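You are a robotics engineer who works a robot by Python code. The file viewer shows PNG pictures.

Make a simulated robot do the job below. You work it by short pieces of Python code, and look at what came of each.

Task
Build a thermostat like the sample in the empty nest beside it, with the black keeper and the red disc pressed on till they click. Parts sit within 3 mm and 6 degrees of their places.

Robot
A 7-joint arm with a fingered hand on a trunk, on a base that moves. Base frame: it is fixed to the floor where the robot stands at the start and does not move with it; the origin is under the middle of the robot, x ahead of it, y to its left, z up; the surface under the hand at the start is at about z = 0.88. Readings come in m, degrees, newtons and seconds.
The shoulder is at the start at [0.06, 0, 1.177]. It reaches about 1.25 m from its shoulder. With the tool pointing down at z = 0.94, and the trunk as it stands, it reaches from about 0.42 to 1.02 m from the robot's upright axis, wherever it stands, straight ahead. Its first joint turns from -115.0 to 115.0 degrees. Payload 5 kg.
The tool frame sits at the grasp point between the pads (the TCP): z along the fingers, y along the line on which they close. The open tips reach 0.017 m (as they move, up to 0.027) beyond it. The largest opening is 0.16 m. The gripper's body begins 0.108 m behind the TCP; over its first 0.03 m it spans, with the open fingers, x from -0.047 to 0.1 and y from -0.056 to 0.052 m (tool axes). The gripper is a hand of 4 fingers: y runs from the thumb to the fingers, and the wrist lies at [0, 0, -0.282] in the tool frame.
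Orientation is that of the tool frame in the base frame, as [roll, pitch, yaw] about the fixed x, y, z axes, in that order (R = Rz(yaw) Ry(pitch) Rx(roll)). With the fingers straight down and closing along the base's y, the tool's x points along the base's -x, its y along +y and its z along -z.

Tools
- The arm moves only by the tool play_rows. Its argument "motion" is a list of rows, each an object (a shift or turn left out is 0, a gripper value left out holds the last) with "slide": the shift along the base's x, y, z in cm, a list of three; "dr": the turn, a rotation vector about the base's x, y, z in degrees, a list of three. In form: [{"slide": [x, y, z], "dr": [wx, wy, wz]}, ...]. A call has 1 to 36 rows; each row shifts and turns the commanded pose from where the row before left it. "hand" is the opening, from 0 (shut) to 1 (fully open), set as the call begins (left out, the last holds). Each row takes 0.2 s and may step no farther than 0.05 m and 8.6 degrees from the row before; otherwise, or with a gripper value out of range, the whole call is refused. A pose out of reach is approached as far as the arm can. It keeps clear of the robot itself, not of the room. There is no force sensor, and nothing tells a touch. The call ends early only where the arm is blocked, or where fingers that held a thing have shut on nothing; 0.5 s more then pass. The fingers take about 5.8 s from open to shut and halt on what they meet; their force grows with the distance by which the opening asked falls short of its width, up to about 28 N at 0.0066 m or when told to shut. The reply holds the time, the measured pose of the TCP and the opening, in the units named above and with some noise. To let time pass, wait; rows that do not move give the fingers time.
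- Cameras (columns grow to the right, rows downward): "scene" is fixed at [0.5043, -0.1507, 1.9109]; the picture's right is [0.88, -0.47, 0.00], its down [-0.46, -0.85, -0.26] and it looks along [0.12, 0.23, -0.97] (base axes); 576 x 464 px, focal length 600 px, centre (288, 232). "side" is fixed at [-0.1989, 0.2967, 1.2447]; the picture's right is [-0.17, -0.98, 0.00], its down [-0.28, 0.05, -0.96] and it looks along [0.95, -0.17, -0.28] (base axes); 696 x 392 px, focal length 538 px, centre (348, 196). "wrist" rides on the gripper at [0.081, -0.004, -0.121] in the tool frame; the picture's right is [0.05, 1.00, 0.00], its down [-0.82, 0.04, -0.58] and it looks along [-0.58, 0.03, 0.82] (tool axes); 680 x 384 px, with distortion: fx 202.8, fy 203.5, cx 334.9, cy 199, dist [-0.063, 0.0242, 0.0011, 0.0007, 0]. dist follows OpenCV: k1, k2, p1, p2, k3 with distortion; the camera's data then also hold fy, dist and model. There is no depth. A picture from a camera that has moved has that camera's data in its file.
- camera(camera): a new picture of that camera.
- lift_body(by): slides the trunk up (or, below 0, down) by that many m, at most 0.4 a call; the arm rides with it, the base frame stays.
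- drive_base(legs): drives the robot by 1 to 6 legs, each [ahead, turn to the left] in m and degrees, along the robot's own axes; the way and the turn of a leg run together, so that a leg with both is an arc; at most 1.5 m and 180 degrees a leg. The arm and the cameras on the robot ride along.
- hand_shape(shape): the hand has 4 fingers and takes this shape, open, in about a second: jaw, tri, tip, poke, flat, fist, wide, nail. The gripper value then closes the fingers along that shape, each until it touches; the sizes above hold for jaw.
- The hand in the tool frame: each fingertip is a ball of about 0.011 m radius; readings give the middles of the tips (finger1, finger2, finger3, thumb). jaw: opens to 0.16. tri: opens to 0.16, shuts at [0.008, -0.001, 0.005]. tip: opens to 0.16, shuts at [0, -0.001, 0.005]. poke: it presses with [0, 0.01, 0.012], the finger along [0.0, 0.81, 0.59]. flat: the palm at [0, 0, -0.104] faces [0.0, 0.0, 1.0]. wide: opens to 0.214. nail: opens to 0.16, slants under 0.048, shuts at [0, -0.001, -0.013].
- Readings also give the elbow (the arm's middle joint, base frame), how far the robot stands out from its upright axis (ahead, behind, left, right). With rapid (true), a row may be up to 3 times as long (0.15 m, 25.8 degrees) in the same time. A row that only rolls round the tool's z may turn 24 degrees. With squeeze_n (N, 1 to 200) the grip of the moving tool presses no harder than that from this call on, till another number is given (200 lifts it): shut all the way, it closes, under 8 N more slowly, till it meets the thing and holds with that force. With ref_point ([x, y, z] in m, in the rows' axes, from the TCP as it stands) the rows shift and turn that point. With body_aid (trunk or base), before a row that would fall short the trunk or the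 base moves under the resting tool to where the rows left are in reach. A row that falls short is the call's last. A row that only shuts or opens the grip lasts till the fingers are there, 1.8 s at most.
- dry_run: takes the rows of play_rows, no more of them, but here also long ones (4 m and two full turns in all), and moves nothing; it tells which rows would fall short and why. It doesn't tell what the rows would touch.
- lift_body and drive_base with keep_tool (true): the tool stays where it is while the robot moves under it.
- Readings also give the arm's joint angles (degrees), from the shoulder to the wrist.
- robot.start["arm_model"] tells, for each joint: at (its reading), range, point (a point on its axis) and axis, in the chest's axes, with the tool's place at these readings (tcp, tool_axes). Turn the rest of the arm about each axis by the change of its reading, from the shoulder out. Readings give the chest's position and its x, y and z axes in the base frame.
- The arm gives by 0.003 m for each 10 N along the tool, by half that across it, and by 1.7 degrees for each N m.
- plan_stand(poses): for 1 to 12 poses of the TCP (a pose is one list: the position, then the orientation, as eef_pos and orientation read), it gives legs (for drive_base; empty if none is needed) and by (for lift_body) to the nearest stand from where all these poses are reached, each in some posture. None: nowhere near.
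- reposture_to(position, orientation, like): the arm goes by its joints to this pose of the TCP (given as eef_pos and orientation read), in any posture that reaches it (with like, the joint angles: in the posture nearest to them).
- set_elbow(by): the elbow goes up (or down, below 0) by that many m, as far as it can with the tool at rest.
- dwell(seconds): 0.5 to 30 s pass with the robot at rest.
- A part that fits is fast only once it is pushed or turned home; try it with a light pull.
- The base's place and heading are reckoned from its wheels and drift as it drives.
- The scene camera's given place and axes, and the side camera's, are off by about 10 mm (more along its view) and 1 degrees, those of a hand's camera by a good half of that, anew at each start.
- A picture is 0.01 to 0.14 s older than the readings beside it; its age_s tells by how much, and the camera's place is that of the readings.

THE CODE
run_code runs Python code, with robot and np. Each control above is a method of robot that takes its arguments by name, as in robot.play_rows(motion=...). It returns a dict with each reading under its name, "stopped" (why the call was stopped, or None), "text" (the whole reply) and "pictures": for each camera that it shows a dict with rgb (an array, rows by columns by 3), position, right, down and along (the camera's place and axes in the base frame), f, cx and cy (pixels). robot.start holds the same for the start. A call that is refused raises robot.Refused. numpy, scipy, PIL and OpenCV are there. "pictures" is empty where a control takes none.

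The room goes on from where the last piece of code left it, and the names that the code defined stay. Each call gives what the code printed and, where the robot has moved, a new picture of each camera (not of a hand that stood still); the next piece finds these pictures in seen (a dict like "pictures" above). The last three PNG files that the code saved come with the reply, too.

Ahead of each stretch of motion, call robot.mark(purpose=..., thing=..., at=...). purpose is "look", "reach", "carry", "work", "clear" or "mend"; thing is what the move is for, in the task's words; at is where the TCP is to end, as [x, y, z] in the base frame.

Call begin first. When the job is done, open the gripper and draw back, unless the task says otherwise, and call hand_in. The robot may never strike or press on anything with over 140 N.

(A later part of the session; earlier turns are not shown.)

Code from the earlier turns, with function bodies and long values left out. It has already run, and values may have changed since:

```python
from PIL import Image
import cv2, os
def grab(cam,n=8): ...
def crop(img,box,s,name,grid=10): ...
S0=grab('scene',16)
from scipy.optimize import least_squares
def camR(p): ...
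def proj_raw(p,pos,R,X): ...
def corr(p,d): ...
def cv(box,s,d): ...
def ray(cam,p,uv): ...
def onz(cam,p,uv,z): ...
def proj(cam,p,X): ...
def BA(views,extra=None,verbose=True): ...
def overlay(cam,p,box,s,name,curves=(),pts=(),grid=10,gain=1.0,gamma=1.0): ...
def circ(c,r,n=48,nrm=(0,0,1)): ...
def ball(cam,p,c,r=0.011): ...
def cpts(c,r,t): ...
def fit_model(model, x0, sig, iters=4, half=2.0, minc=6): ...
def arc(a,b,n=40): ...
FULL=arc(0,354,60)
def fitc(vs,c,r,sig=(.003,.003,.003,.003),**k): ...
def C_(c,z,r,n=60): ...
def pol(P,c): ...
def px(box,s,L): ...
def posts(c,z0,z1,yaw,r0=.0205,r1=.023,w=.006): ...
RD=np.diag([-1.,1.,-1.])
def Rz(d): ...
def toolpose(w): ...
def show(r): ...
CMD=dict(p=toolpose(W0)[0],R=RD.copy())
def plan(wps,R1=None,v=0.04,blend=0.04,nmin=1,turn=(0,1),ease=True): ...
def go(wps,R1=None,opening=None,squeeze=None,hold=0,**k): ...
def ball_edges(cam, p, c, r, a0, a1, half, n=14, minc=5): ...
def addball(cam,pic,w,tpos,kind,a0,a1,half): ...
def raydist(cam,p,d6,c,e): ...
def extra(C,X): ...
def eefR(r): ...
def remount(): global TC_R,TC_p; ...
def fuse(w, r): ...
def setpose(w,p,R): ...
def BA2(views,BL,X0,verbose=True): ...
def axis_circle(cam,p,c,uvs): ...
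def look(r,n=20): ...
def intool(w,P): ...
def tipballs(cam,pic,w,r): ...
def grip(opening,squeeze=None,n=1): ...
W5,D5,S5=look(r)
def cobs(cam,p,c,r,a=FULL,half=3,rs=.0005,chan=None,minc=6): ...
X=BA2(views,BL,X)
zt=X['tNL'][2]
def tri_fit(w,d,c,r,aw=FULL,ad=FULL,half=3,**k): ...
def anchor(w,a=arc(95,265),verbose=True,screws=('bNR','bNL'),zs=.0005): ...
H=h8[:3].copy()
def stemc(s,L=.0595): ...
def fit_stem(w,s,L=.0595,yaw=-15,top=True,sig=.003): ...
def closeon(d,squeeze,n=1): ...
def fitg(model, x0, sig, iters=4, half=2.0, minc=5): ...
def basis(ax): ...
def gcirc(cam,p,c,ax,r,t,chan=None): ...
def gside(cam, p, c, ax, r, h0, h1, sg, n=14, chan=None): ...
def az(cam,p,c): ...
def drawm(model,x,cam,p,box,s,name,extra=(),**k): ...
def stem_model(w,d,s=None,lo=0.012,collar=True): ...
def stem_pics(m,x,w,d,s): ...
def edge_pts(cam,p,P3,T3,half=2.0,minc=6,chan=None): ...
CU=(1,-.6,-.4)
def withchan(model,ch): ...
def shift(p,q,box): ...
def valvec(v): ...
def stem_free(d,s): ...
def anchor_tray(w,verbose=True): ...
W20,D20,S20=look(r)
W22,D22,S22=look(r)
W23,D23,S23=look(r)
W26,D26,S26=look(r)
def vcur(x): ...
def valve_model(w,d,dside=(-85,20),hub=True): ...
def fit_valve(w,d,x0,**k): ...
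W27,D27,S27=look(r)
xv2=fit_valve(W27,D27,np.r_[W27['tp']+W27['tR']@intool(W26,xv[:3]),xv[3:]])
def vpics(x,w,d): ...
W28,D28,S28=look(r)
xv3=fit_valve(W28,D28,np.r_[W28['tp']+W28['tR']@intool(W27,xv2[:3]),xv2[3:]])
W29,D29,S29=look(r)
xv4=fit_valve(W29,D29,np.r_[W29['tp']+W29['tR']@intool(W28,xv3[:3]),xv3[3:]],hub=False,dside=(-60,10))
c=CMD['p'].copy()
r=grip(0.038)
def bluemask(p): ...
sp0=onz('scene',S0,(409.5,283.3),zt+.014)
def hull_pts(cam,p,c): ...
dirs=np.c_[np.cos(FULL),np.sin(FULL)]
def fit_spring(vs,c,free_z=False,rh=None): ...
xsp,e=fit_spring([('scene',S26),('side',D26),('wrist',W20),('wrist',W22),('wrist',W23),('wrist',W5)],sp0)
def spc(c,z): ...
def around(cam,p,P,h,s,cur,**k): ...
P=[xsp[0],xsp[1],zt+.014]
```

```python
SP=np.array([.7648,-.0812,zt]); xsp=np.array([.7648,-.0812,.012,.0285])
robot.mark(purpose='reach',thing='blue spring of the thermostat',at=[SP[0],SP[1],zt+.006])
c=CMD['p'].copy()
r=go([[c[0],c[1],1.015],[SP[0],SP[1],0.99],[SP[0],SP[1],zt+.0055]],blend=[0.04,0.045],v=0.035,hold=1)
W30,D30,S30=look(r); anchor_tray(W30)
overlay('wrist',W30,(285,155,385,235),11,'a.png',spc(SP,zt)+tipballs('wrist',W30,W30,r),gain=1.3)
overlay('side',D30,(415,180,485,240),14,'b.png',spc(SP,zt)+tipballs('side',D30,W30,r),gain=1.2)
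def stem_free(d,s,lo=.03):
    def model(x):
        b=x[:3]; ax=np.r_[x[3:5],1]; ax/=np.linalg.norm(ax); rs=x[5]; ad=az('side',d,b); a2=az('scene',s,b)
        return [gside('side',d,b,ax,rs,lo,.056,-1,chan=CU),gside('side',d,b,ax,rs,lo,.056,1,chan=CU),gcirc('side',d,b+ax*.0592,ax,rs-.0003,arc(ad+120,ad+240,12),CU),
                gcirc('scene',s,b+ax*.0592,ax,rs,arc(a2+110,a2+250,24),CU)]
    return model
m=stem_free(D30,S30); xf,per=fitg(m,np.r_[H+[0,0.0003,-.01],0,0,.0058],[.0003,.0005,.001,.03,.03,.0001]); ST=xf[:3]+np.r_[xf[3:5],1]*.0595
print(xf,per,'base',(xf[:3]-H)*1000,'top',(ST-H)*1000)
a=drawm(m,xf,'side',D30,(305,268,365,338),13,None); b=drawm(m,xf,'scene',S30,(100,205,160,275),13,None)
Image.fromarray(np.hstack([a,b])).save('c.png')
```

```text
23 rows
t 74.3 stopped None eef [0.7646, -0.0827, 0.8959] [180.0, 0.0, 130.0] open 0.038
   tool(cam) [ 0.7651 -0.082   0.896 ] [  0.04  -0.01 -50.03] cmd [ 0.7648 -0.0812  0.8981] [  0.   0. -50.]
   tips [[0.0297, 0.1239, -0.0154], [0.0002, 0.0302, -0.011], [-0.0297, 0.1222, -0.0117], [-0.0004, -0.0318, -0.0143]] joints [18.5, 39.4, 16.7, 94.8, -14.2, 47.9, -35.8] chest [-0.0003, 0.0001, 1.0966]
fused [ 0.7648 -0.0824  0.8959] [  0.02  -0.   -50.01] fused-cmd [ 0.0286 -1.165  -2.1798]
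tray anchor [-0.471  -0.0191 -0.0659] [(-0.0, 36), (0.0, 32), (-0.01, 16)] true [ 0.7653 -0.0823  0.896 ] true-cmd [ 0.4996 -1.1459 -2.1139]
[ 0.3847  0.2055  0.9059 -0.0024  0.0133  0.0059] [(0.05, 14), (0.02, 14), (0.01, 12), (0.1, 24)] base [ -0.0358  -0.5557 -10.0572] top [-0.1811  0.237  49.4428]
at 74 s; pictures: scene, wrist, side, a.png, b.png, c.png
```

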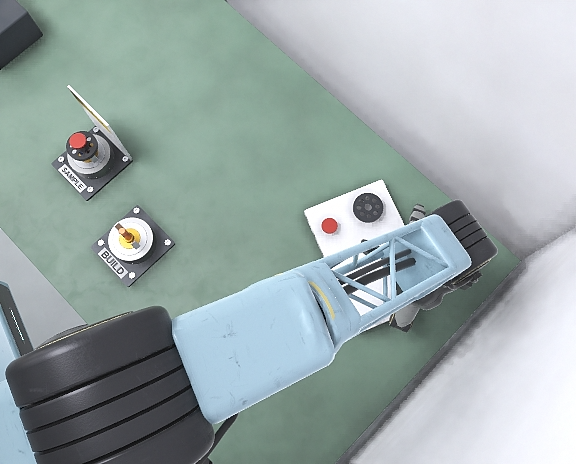

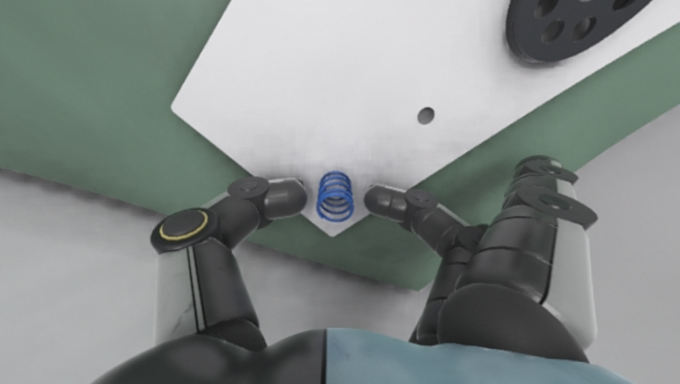

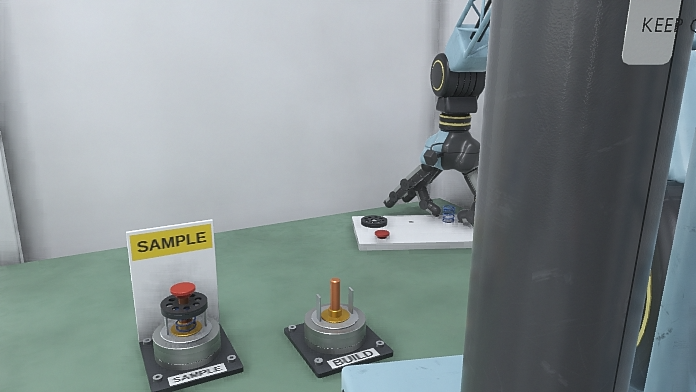

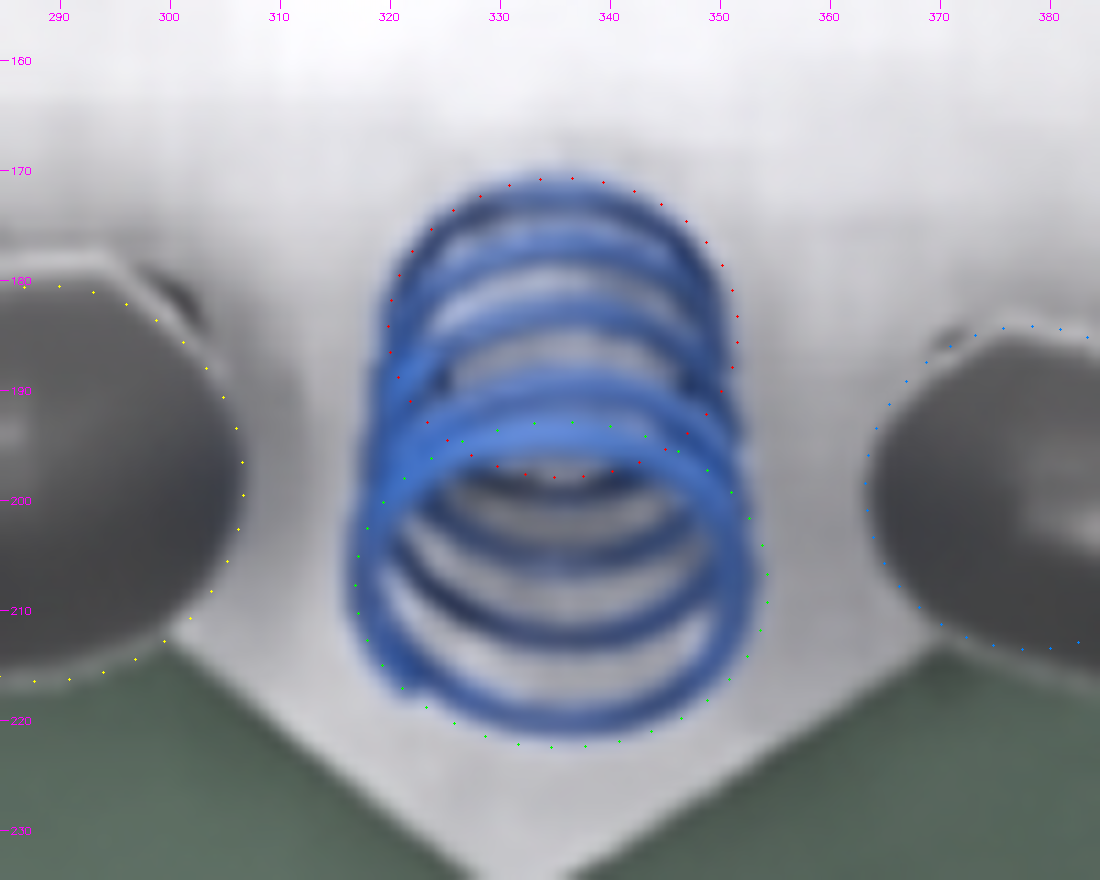

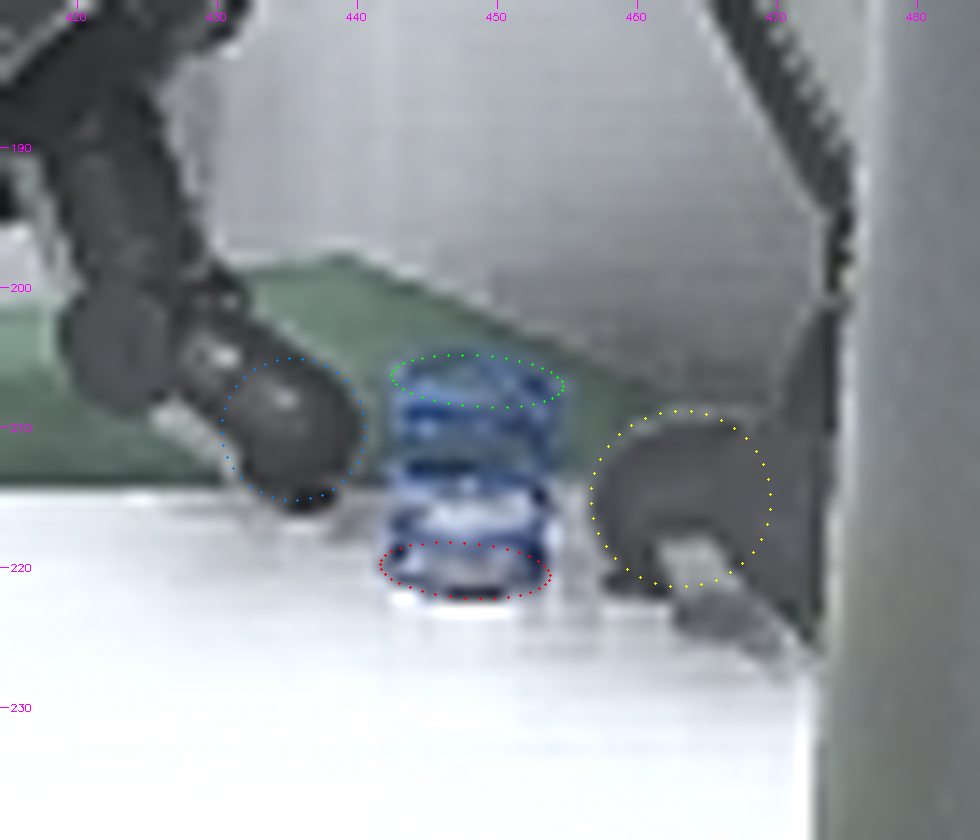

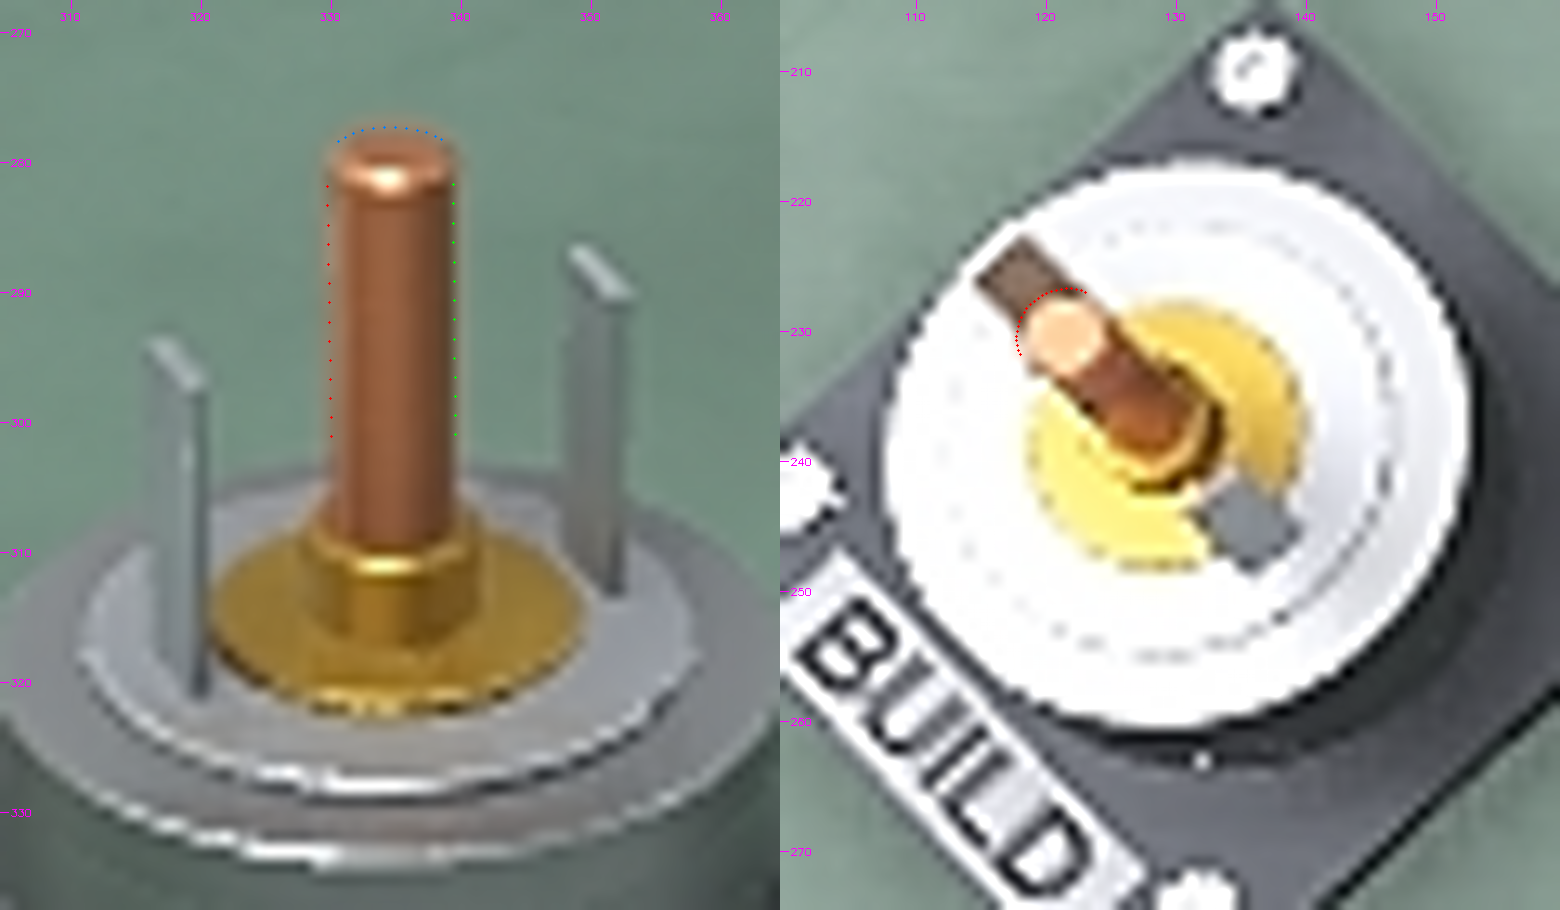

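```python
r=closeon([-.0004,.0005,0],5,5)
W31,D31,S31=look(r); anchor_tray(W31); print(intool(W31,SP)*1000)
overlay('wrist',W31,(285,155,385,235),11,'a.png',spc(SP,zt)+tipballs('wrist',W31,W31,r),gain=1.3)
overlay('side',D31,(415,180,485,240),14,'b.png',spc(SP,zt)+tipballs('side',D31,W31,r),gain=1.2)
```

```text
t 76.7 stopped None eef [0.7647, -0.0814, 0.8994] [179.9, 0.0, 130.0] open 0.0191
   tool(cam) [ 0.7644 -0.0803  0.8968] [  0.06  -0.03 -49.96] cmd [ 0.7644 -0.0807  0.8981] [  0.   0. -50.]
   tips [[0.0296, 0.102, 0.0011], [0.0, 0.0186, -0.0121], [-0.0306, 0.1007, 0.0024], [-0.0001, -0.0234, -0.0141]] joints [18.5, 39.3, 16.7, 94.9, -14.2, 47.9, -35.8] chest [-0.0003, 0.0001, 1.0966]
fused [ 0.7645 -0.0808  0.8981] [  0.07  -0.04 -49.98] fused-cmd [ 0.1369 -0.1299 -0.0204]
tray anchor [-0.1213  0.5434  0.8175] [(-0.0, 30), (-0.0, 25), (0.0, 17)] true [ 0.7647 -0.0814  0.8973] true-cmd [ 0.2581 -0.6734 -0.8378]
[0.0416 0.2136 4.6625]
at 77 s; pictures: scene, wrist, side, a.png, b.png
```

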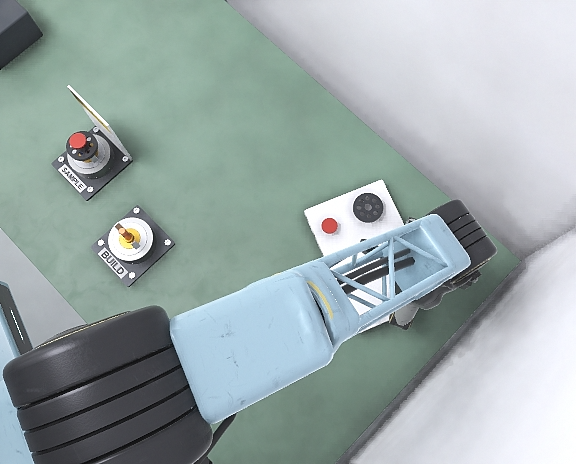

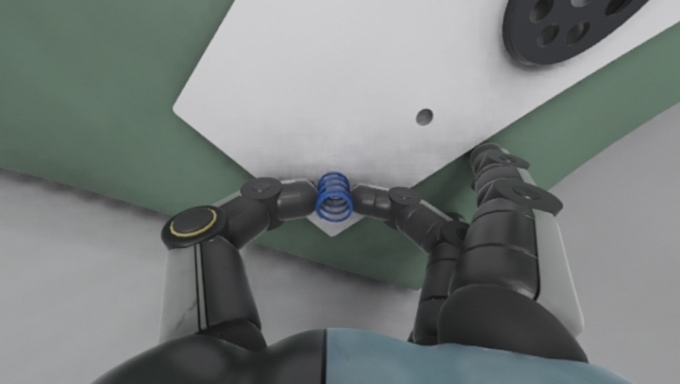

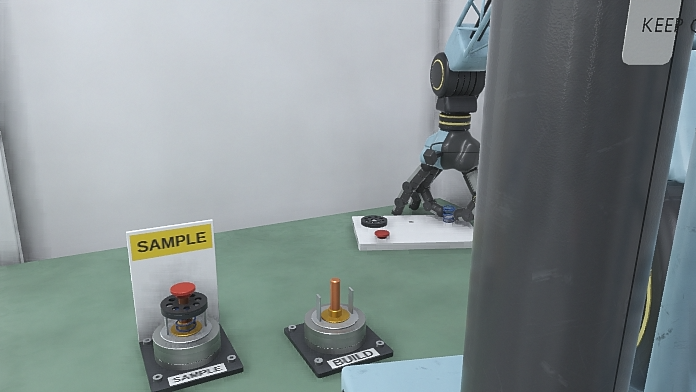

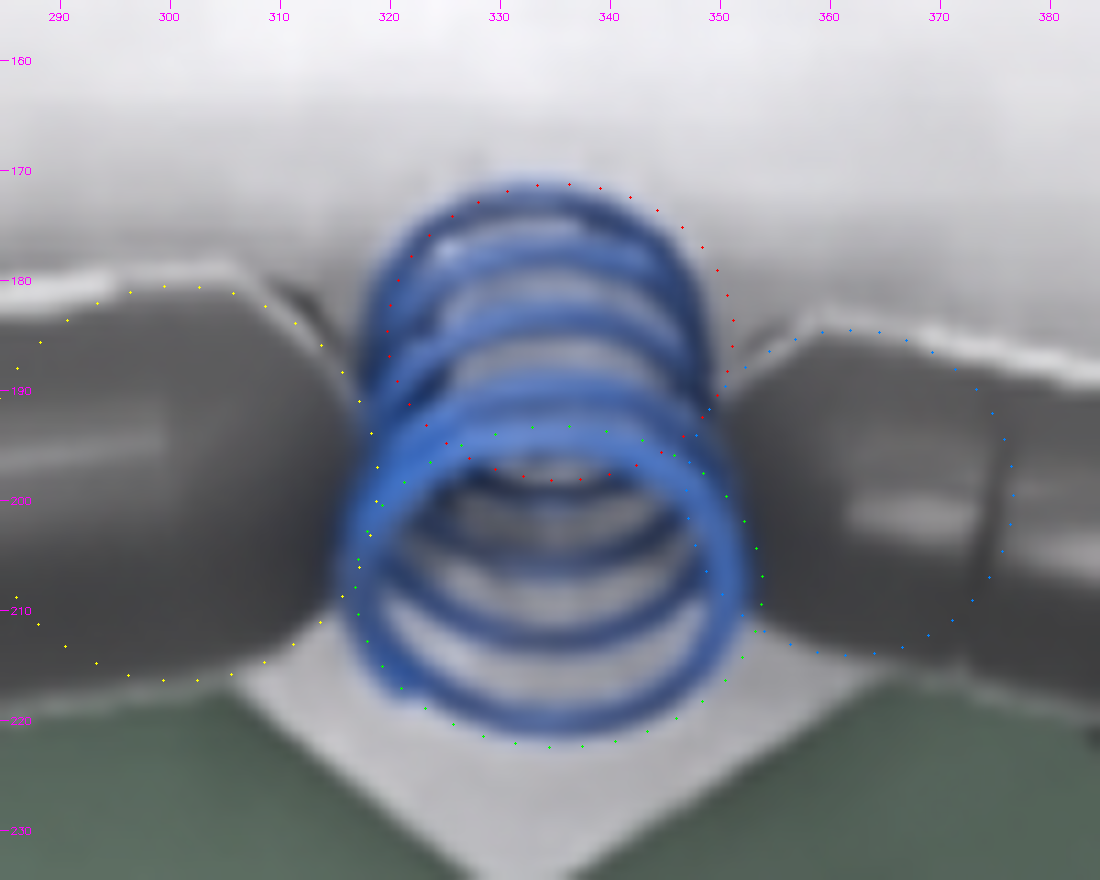

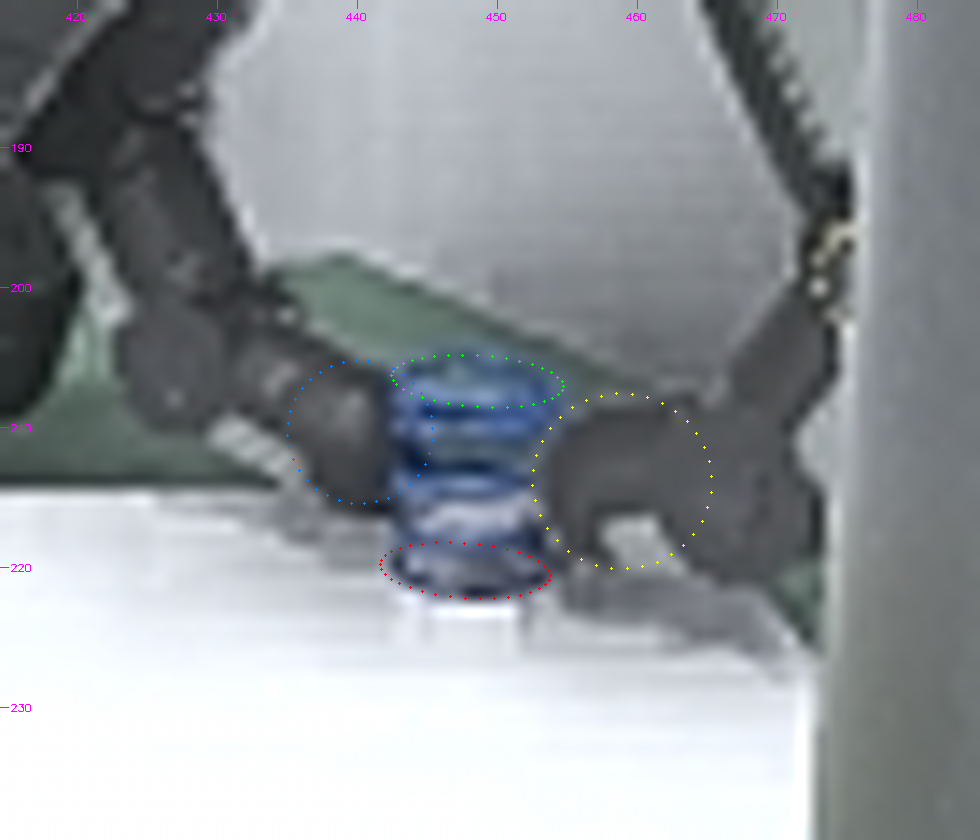

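```python
robot.mark(purpose='carry',thing='blue spring of the thermostat',at=[H[0],H[1],H[2]+.007])
c=CMD['p'].copy(); spt=np.array([.0002,-.0011,.0047])
t=H[:2]-(CMD['R']@spt)[:2]+[.0006,-.0004]
r=go([[c[0],c[1],0.99],[t[0],t[1],1.008],[t[0],t[1],0.976]],blend=[0.045,0.016],v=0.034,hold=1)
W32,D32,S32=look(r); anchor(W32,arc(50,210),screws=('bNR','bNL','bFL'))
b=W32['tp']+W32['tR']@spt; print((b-H)*1000)
def sppics(b,w,d,s):
    cur=spc(b,b[2])+[C_(ST,ST[2],.0058,24),C_(H,H[2]+.0108,.0086,24)]
    a=overlay('wrist',w,(300,150,370,230),11,None,cur,gain=1.2)
    v=int(proj('side',d,b)[0,1]); bb=overlay('side',d,(305,v-45,365,v+35),11,None,cur,gain=1.2)
    Image.fromarray(np.hstack([a,bb])).save('a.png'); overlay('scene',s,(100,205,160,265),12,'b.png',cur)
sppics(b,W32,D32,S32)
```

```text
22 rows
t 81.4 stopped None eef [0.3849, 0.2071, 0.9758] [180.0, 0.0, 130.0] open 0.0188
   tool(cam) [0.3856 0.2069 0.9741] [  0.07   0.01 -49.99] cmd [0.3864 0.2062 0.976 ] [  0.   0. -50.]
   tips [[0.0294, 0.0997, 0.0026], [0.0, 0.0186, -0.0121], [-0.0306, 0.1007, 0.0024], [-0.0001, -0.0234, -0.0141]] joints [0.3, 3.3, 33.6, 139.2, -2.9, 38.1, -4.5] chest [-0.0003, 0.0002, 1.0964]
fused [0.3852 0.207  0.975 ] [  0.03   0.01 -50.  ] fused-cmd [-1.1204  0.802  -1.0252]
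anchor [ 0.7071 -0.473  -0.0193] (0.18, 110) true-cmd [-1.8275  1.275  -1.0059]
[-1.2268  0.8775 54.3551]
at 81 s; pictures: scene, wrist, side, a.png, b.png
```

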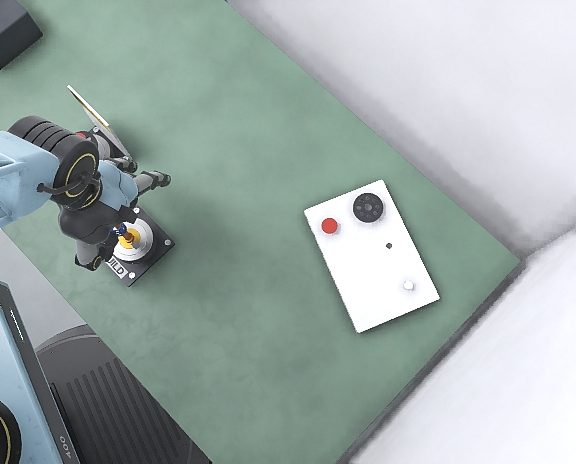

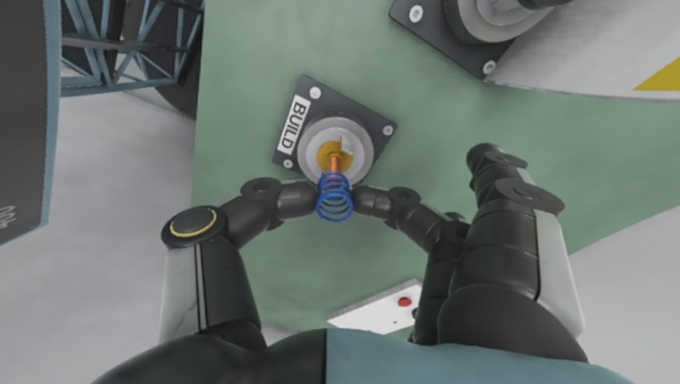

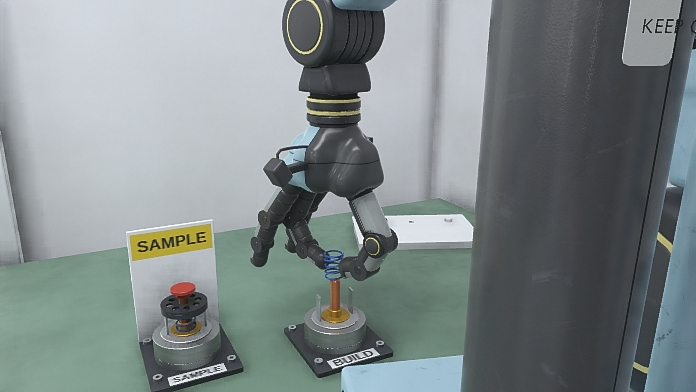

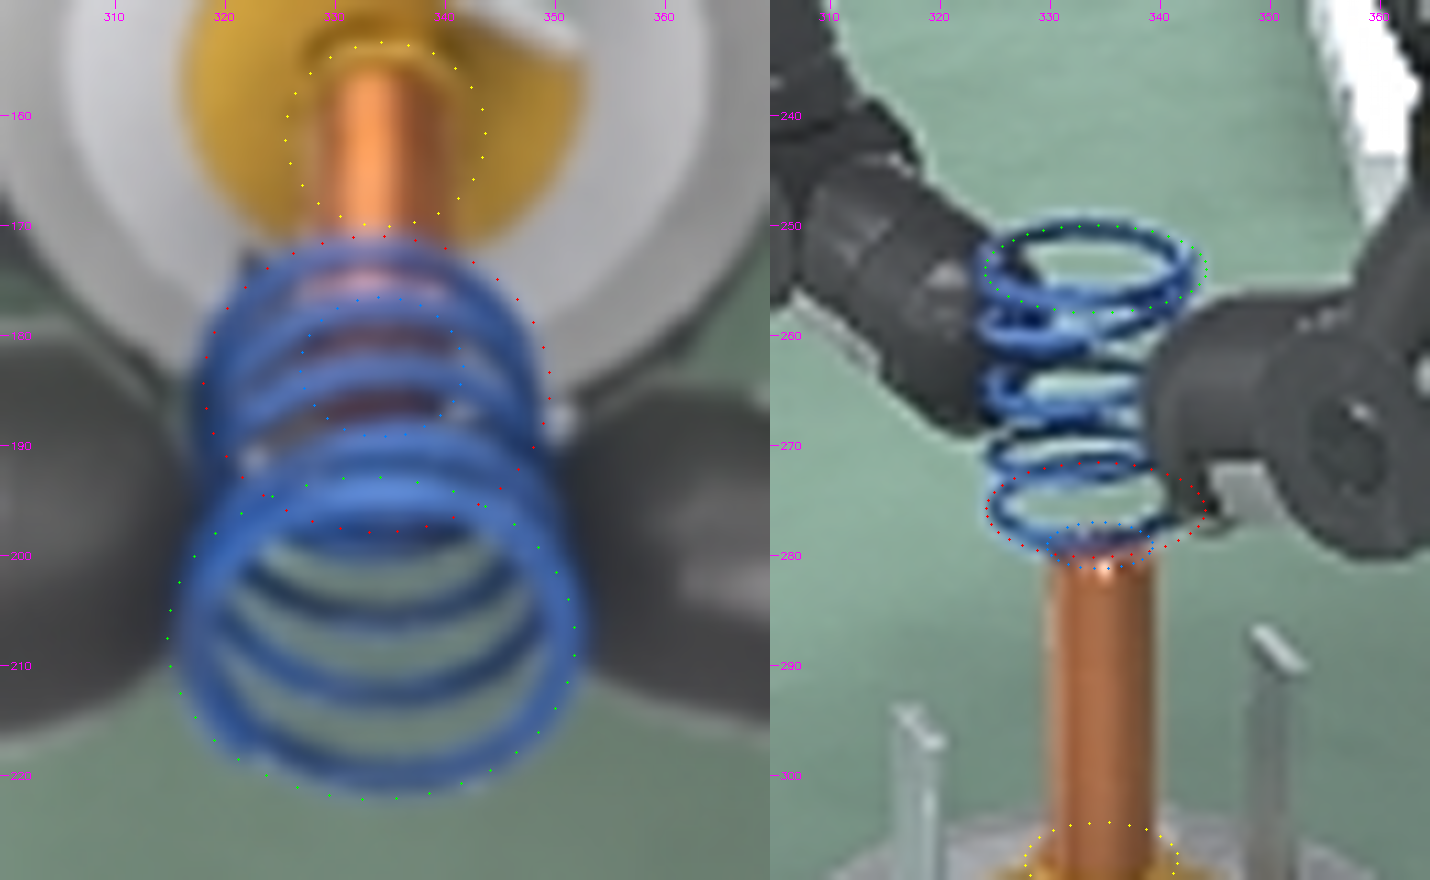

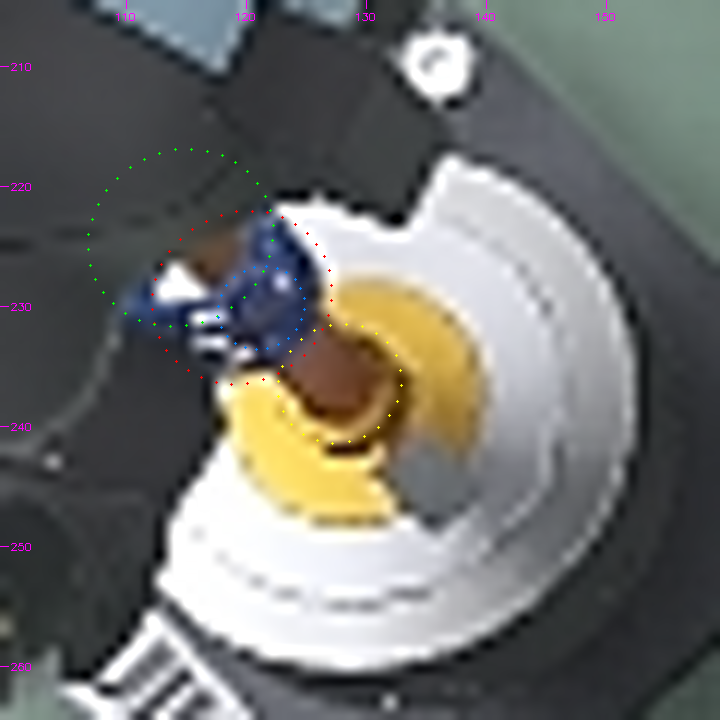

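```python
c=CMD['p'].copy()
r=go([c+[.0009,-.0004,-.0415]],v=0.009,hold=1)
W33,D33,S33=look(r); anchor(W33,arc(70,190),screws=('bNL','bFL'))
spt=np.array([.0002,-.0015,.0042])
b=W33['tp']+W33['tR']@spt; print((b-H)*1000)
sppics(b,W33,D33,S33)
```

```text
9 rows
t 83.3 stopped None eef [0.3868, 0.2077, 0.9355] [180.0, 0.0, 130.0] open 0.0187
   tool(cam) [0.3857 0.2074 0.9326] [  0.02  -0.01 -49.87] cmd [0.3873 0.2058 0.9345] [  0.   0. -50.]
   tips [[0.0294, 0.0997, 0.0026], [0.0, 0.0186, -0.0121], [-0.0306, 0.1007, 0.0024], [-0.0001, -0.0234, -0.0141]] joints [-1.7, 8.7, 32.4, 140.9, -8.9, 32.0, 1.3] chest [-0.0004, 0.0003, 1.0964]
fused [0.3862 0.2075 0.9341] [  0.01  -0.01 -49.94] fused-cmd [-1.0068  1.7563 -0.4483]
anchor [0.0636 0.3422 0.4763] (0.22, 87) true-cmd [-1.0703  1.4141 -0.9246]
[ 0.1247  0.356  13.4365]
at 83 s; pictures: scene, wrist, side, a.png, b.png
```

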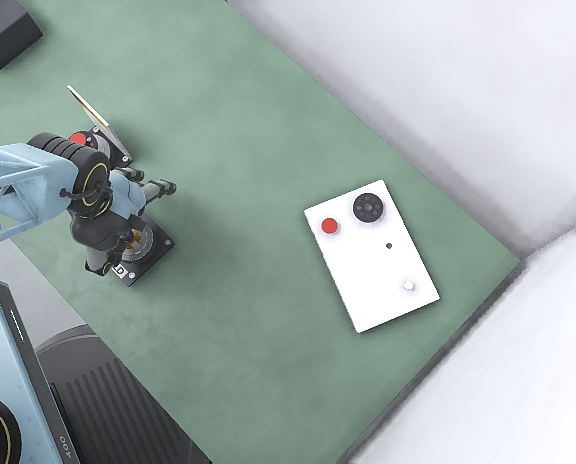

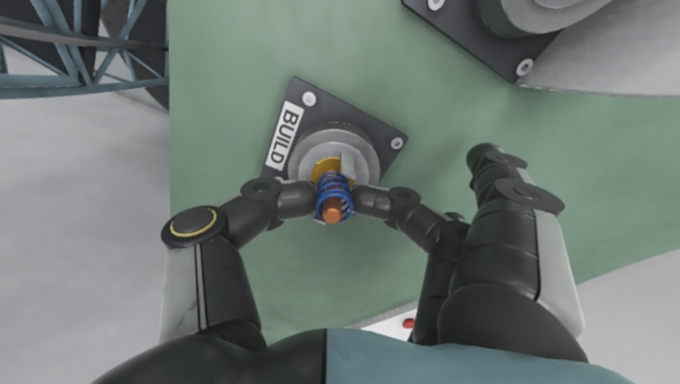

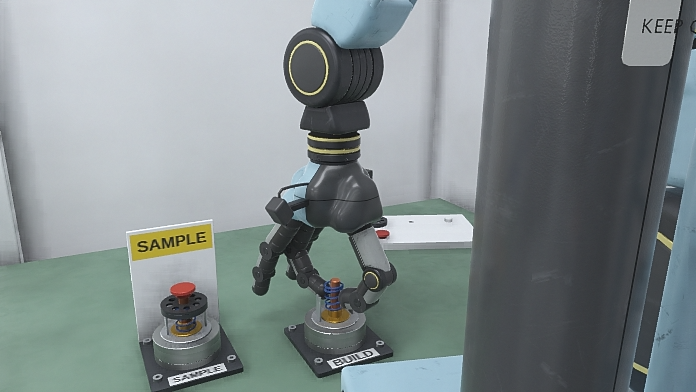

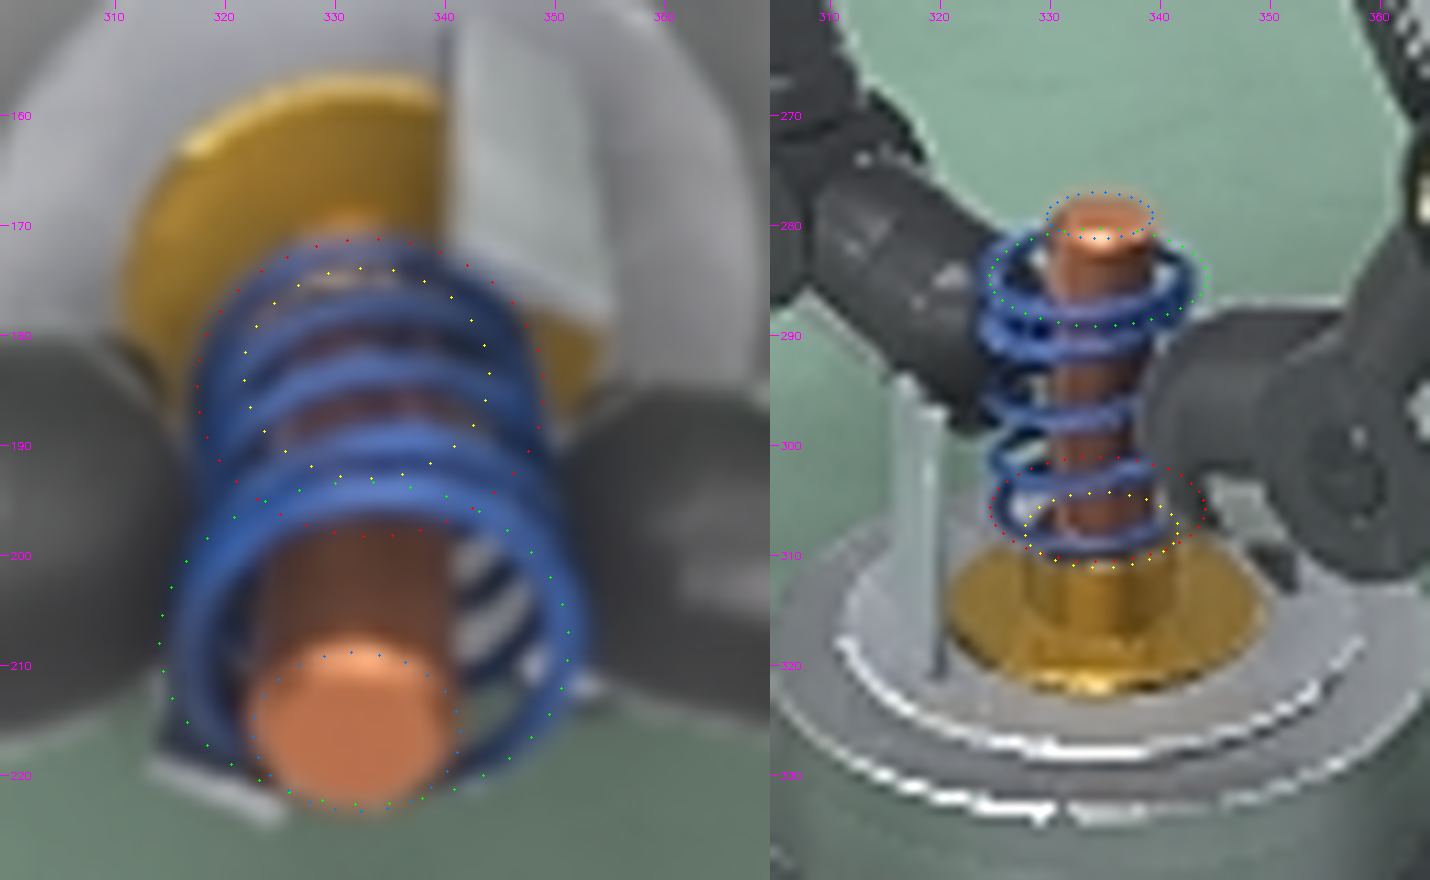

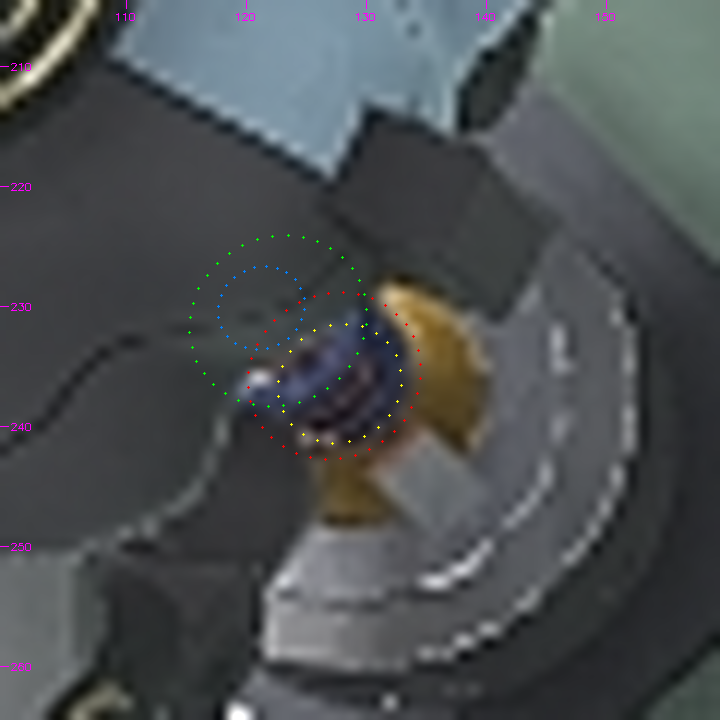

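```python
c=CMD['p'].copy()
r=go([c+[-.00015,-.0004,-.001],c+[-.0003,-.0005,-.0116]],v=0.0035,blend=.0003)
W34,D34,S34=look(r); anchor(W34,arc(70,190),screws=('bNL','bFL'))
b=W34['tp']+W34['tR']@spt; print((b-H)*1000, shift(W33,W34,(318,170,340,196)))
sppics(b,W34,D34,S34)
```

```text
7 rows
t 84.9 stopped None eef [0.3858, 0.2059, 0.9233] [180.0, 0.0, 130.0] open 0.0184
   tool(cam) [0.3862 0.2071 0.9216] [  0.03  -0.04 -50.02] cmd [0.387  0.2053 0.9229] [  0.   0. -50.]
   tips [[0.0294, 0.0997, 0.0026], [0.0002, 0.018, -0.0115], [-0.0306, 0.1007, 0.0024], [0.0005, -0.0244, -0.0133]] joints [-2.6, 10.2, 31.6, 141.3, -10.7, 30.3, 3.0] chest [-0.0005, 0.0003, 1.0964]
fused [0.386  0.2065 0.9225] [  0.01  -0.02 -50.01] fused-cmd [-0.9563  1.232  -0.4344]
anchor [-0.3536 -0.2301  0.0346] (0.21, 84) true-cmd [-0.6026  1.4621 -0.469 ]
[ 0.2924 -0.0944  2.2918] [-0.63 -0.42]
at 85 s; pictures: scene, wrist, side, a.png, b.png
```

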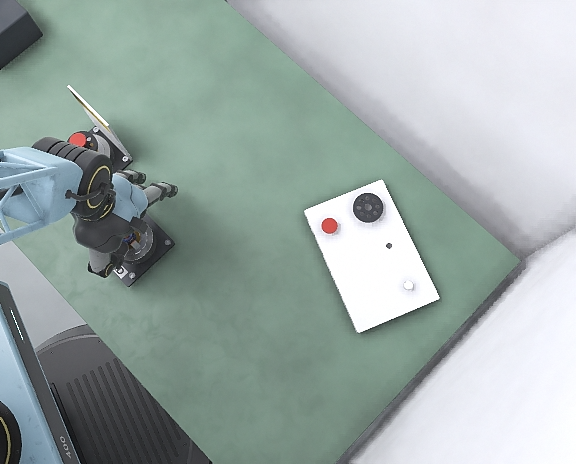

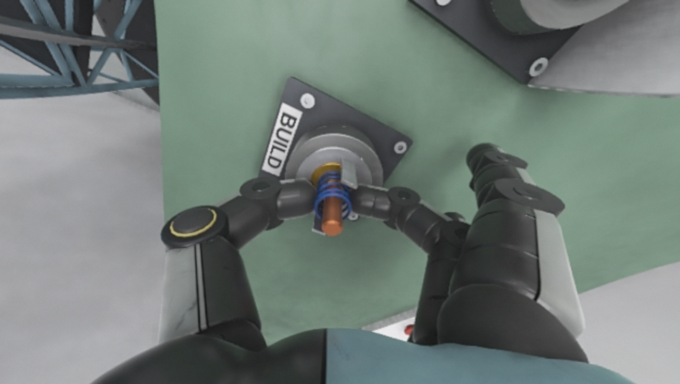

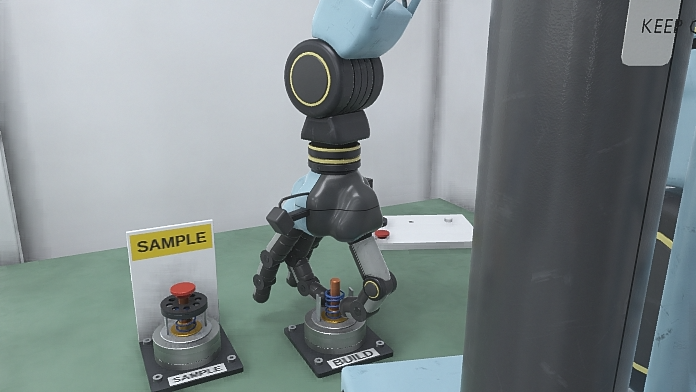

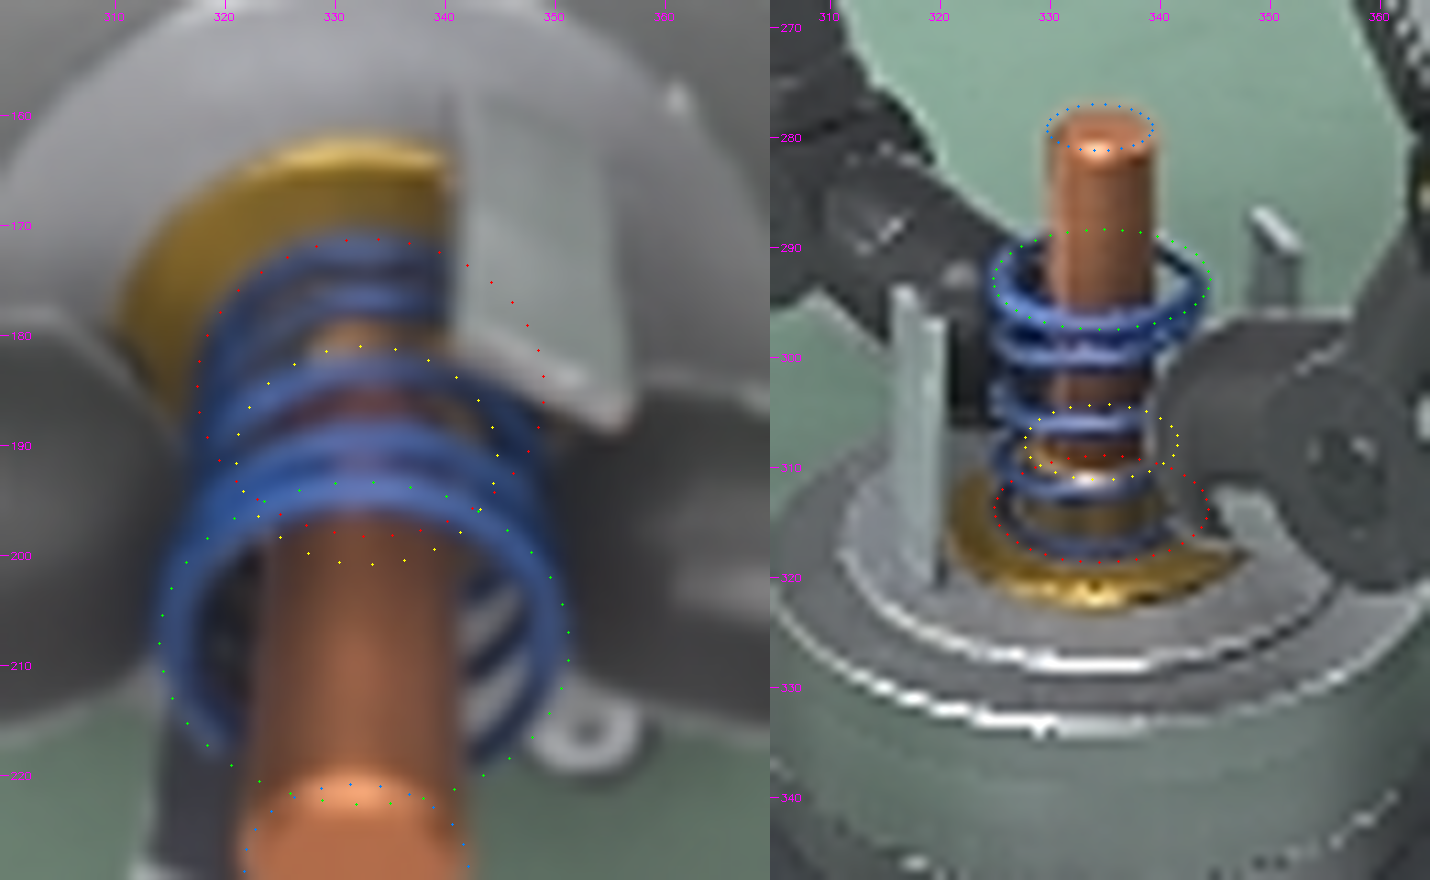

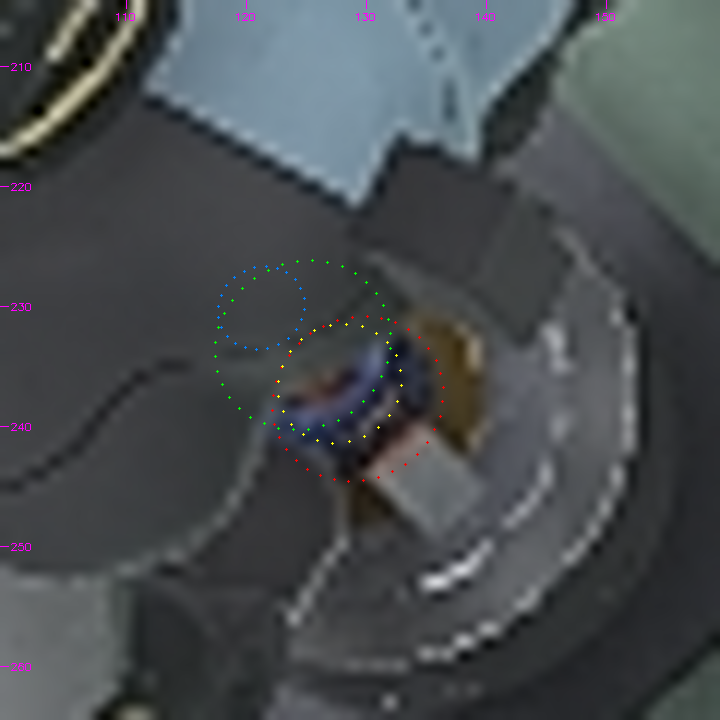

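```python
c=CMD['p'].copy()
robot.mark(purpose='clear',thing='blue spring of the thermostat',at=[c[0],c[1],0.99])
r=grip(0.040)
K=np.r_[X['keep'][:2],zt]
robot.mark(purpose='reach',thing='black keeper',at=[K[0],K[1],zt])
r=go([[c[0],c[1],1.02],[K[0],K[1],0.995],[K[0],K[1],0.922]],Rz(-8)@RD,opening=0.054,blend=[0.04,0.04],v=0.038,hold=1,turn=(0.17,0.85))
W35,D35,S35=look(r); anchor_tray(W35)
def kc(k,ax=(0,0,1)):
    ax=basis(ax)[2]; k=np.array(k[:3]); return [circ(k,.0263,60,ax),circ(k+ax*.008,.0263,60,ax),circ(k+ax*.008,.0063,24,ax)]
overlay('wrist',W35,(260,130,410,230),9,'a.png',kc(K)+tipballs('wrist',W35,W35,r),gain=1.3,gamma=.7)
overlay('side',D35,(335,175,420,245),14,'b.png',kc(K)+tipballs('side',D35,W35,r),gain=1.2,gamma=.8)
m=stem_free(D35,S35,.048); xf,per=fitg(m,xf,[.0002,.0002,.001,.03,.03,.0001]); ST=xf[:3]+np.r_[xf[3:5],1]*.0595
print(xf,per,'base',(xf[:3]-H)*1000,'top',(ST-H)*1000)
a=drawm(m,xf,'side',D35,(305,268,365,338),13,None); b=drawm(m,xf,'scene',S35,(100,205,160,275),13,None)
Image.fromarray(np.hstack([a,b])).save('c.png')
```

```text
t 86.5 stopped None eef [0.3859, 0.2059, 0.9233] [179.9, 0.0, 130.0] open 0.039
   tool(cam) [0.3863 0.2071 0.9216] [  0.04  -0.04 -50.04] cmd [0.387  0.2053 0.9229] [  0.   0. -50.]
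   tips [[0.0299, 0.1236, -0.0142], [-0.0001, 0.0302, -0.0117], [-0.03, 0.1256, -0.0152], [-0.0003, -0.0321, -0.0131]] joints [-2.6, 10.2, 31.7, 141.4, -10.6, 30.3, 3.0] chest [-0.0003, 0.0002, 1.0964]
19 rows
t 90.5 stopped None eef [0.7727, 0.0699, 0.9209] [179.8, 0.1, 172.0] open 0.0528
   tool(cam) [0.7725 0.071  0.9204] [ 0.1  -0.11 -8.05] cmd [0.7716 0.0694 0.922 ] [ 0.  0. -8.]
   tips [[0.0299, 0.1244, -0.0154], [0.0001, 0.0371, -0.0071], [-0.03, 0.1256, -0.0152], [-0.0001, -0.0389, -0.01]] joints [13.4, 40.0, 27.3, 93.3, -21.9, 51.9, -59.9] chest [-0.0002, 0.0001, 1.0967]
fused [0.7726 0.0705 0.9206] [ 0.15 -0.11 -8.03] fused-cmd [ 0.9766  1.0407 -1.3717]
tray anchor [ 0.4075  0.0971 -0.3684] [(-0.0, 46), (0.0, 23), (0.0, 54)] true [0.7722 0.0704 0.921 ] true-cmd [ 0.5691  0.9436 -1.0033]
[ 0.3847  0.2055  0.9059 -0.0044  0.0121  0.0059] [(0.01, 14), (-0.01, 14), (-0.02, 12), (0.1, 24)] base [ -0.0421  -0.5712 -10.0515] top [-0.3042  0.1497 49.4485]
at 91 s; pictures: scene, wrist, side, a.png, b.png, c.png
```

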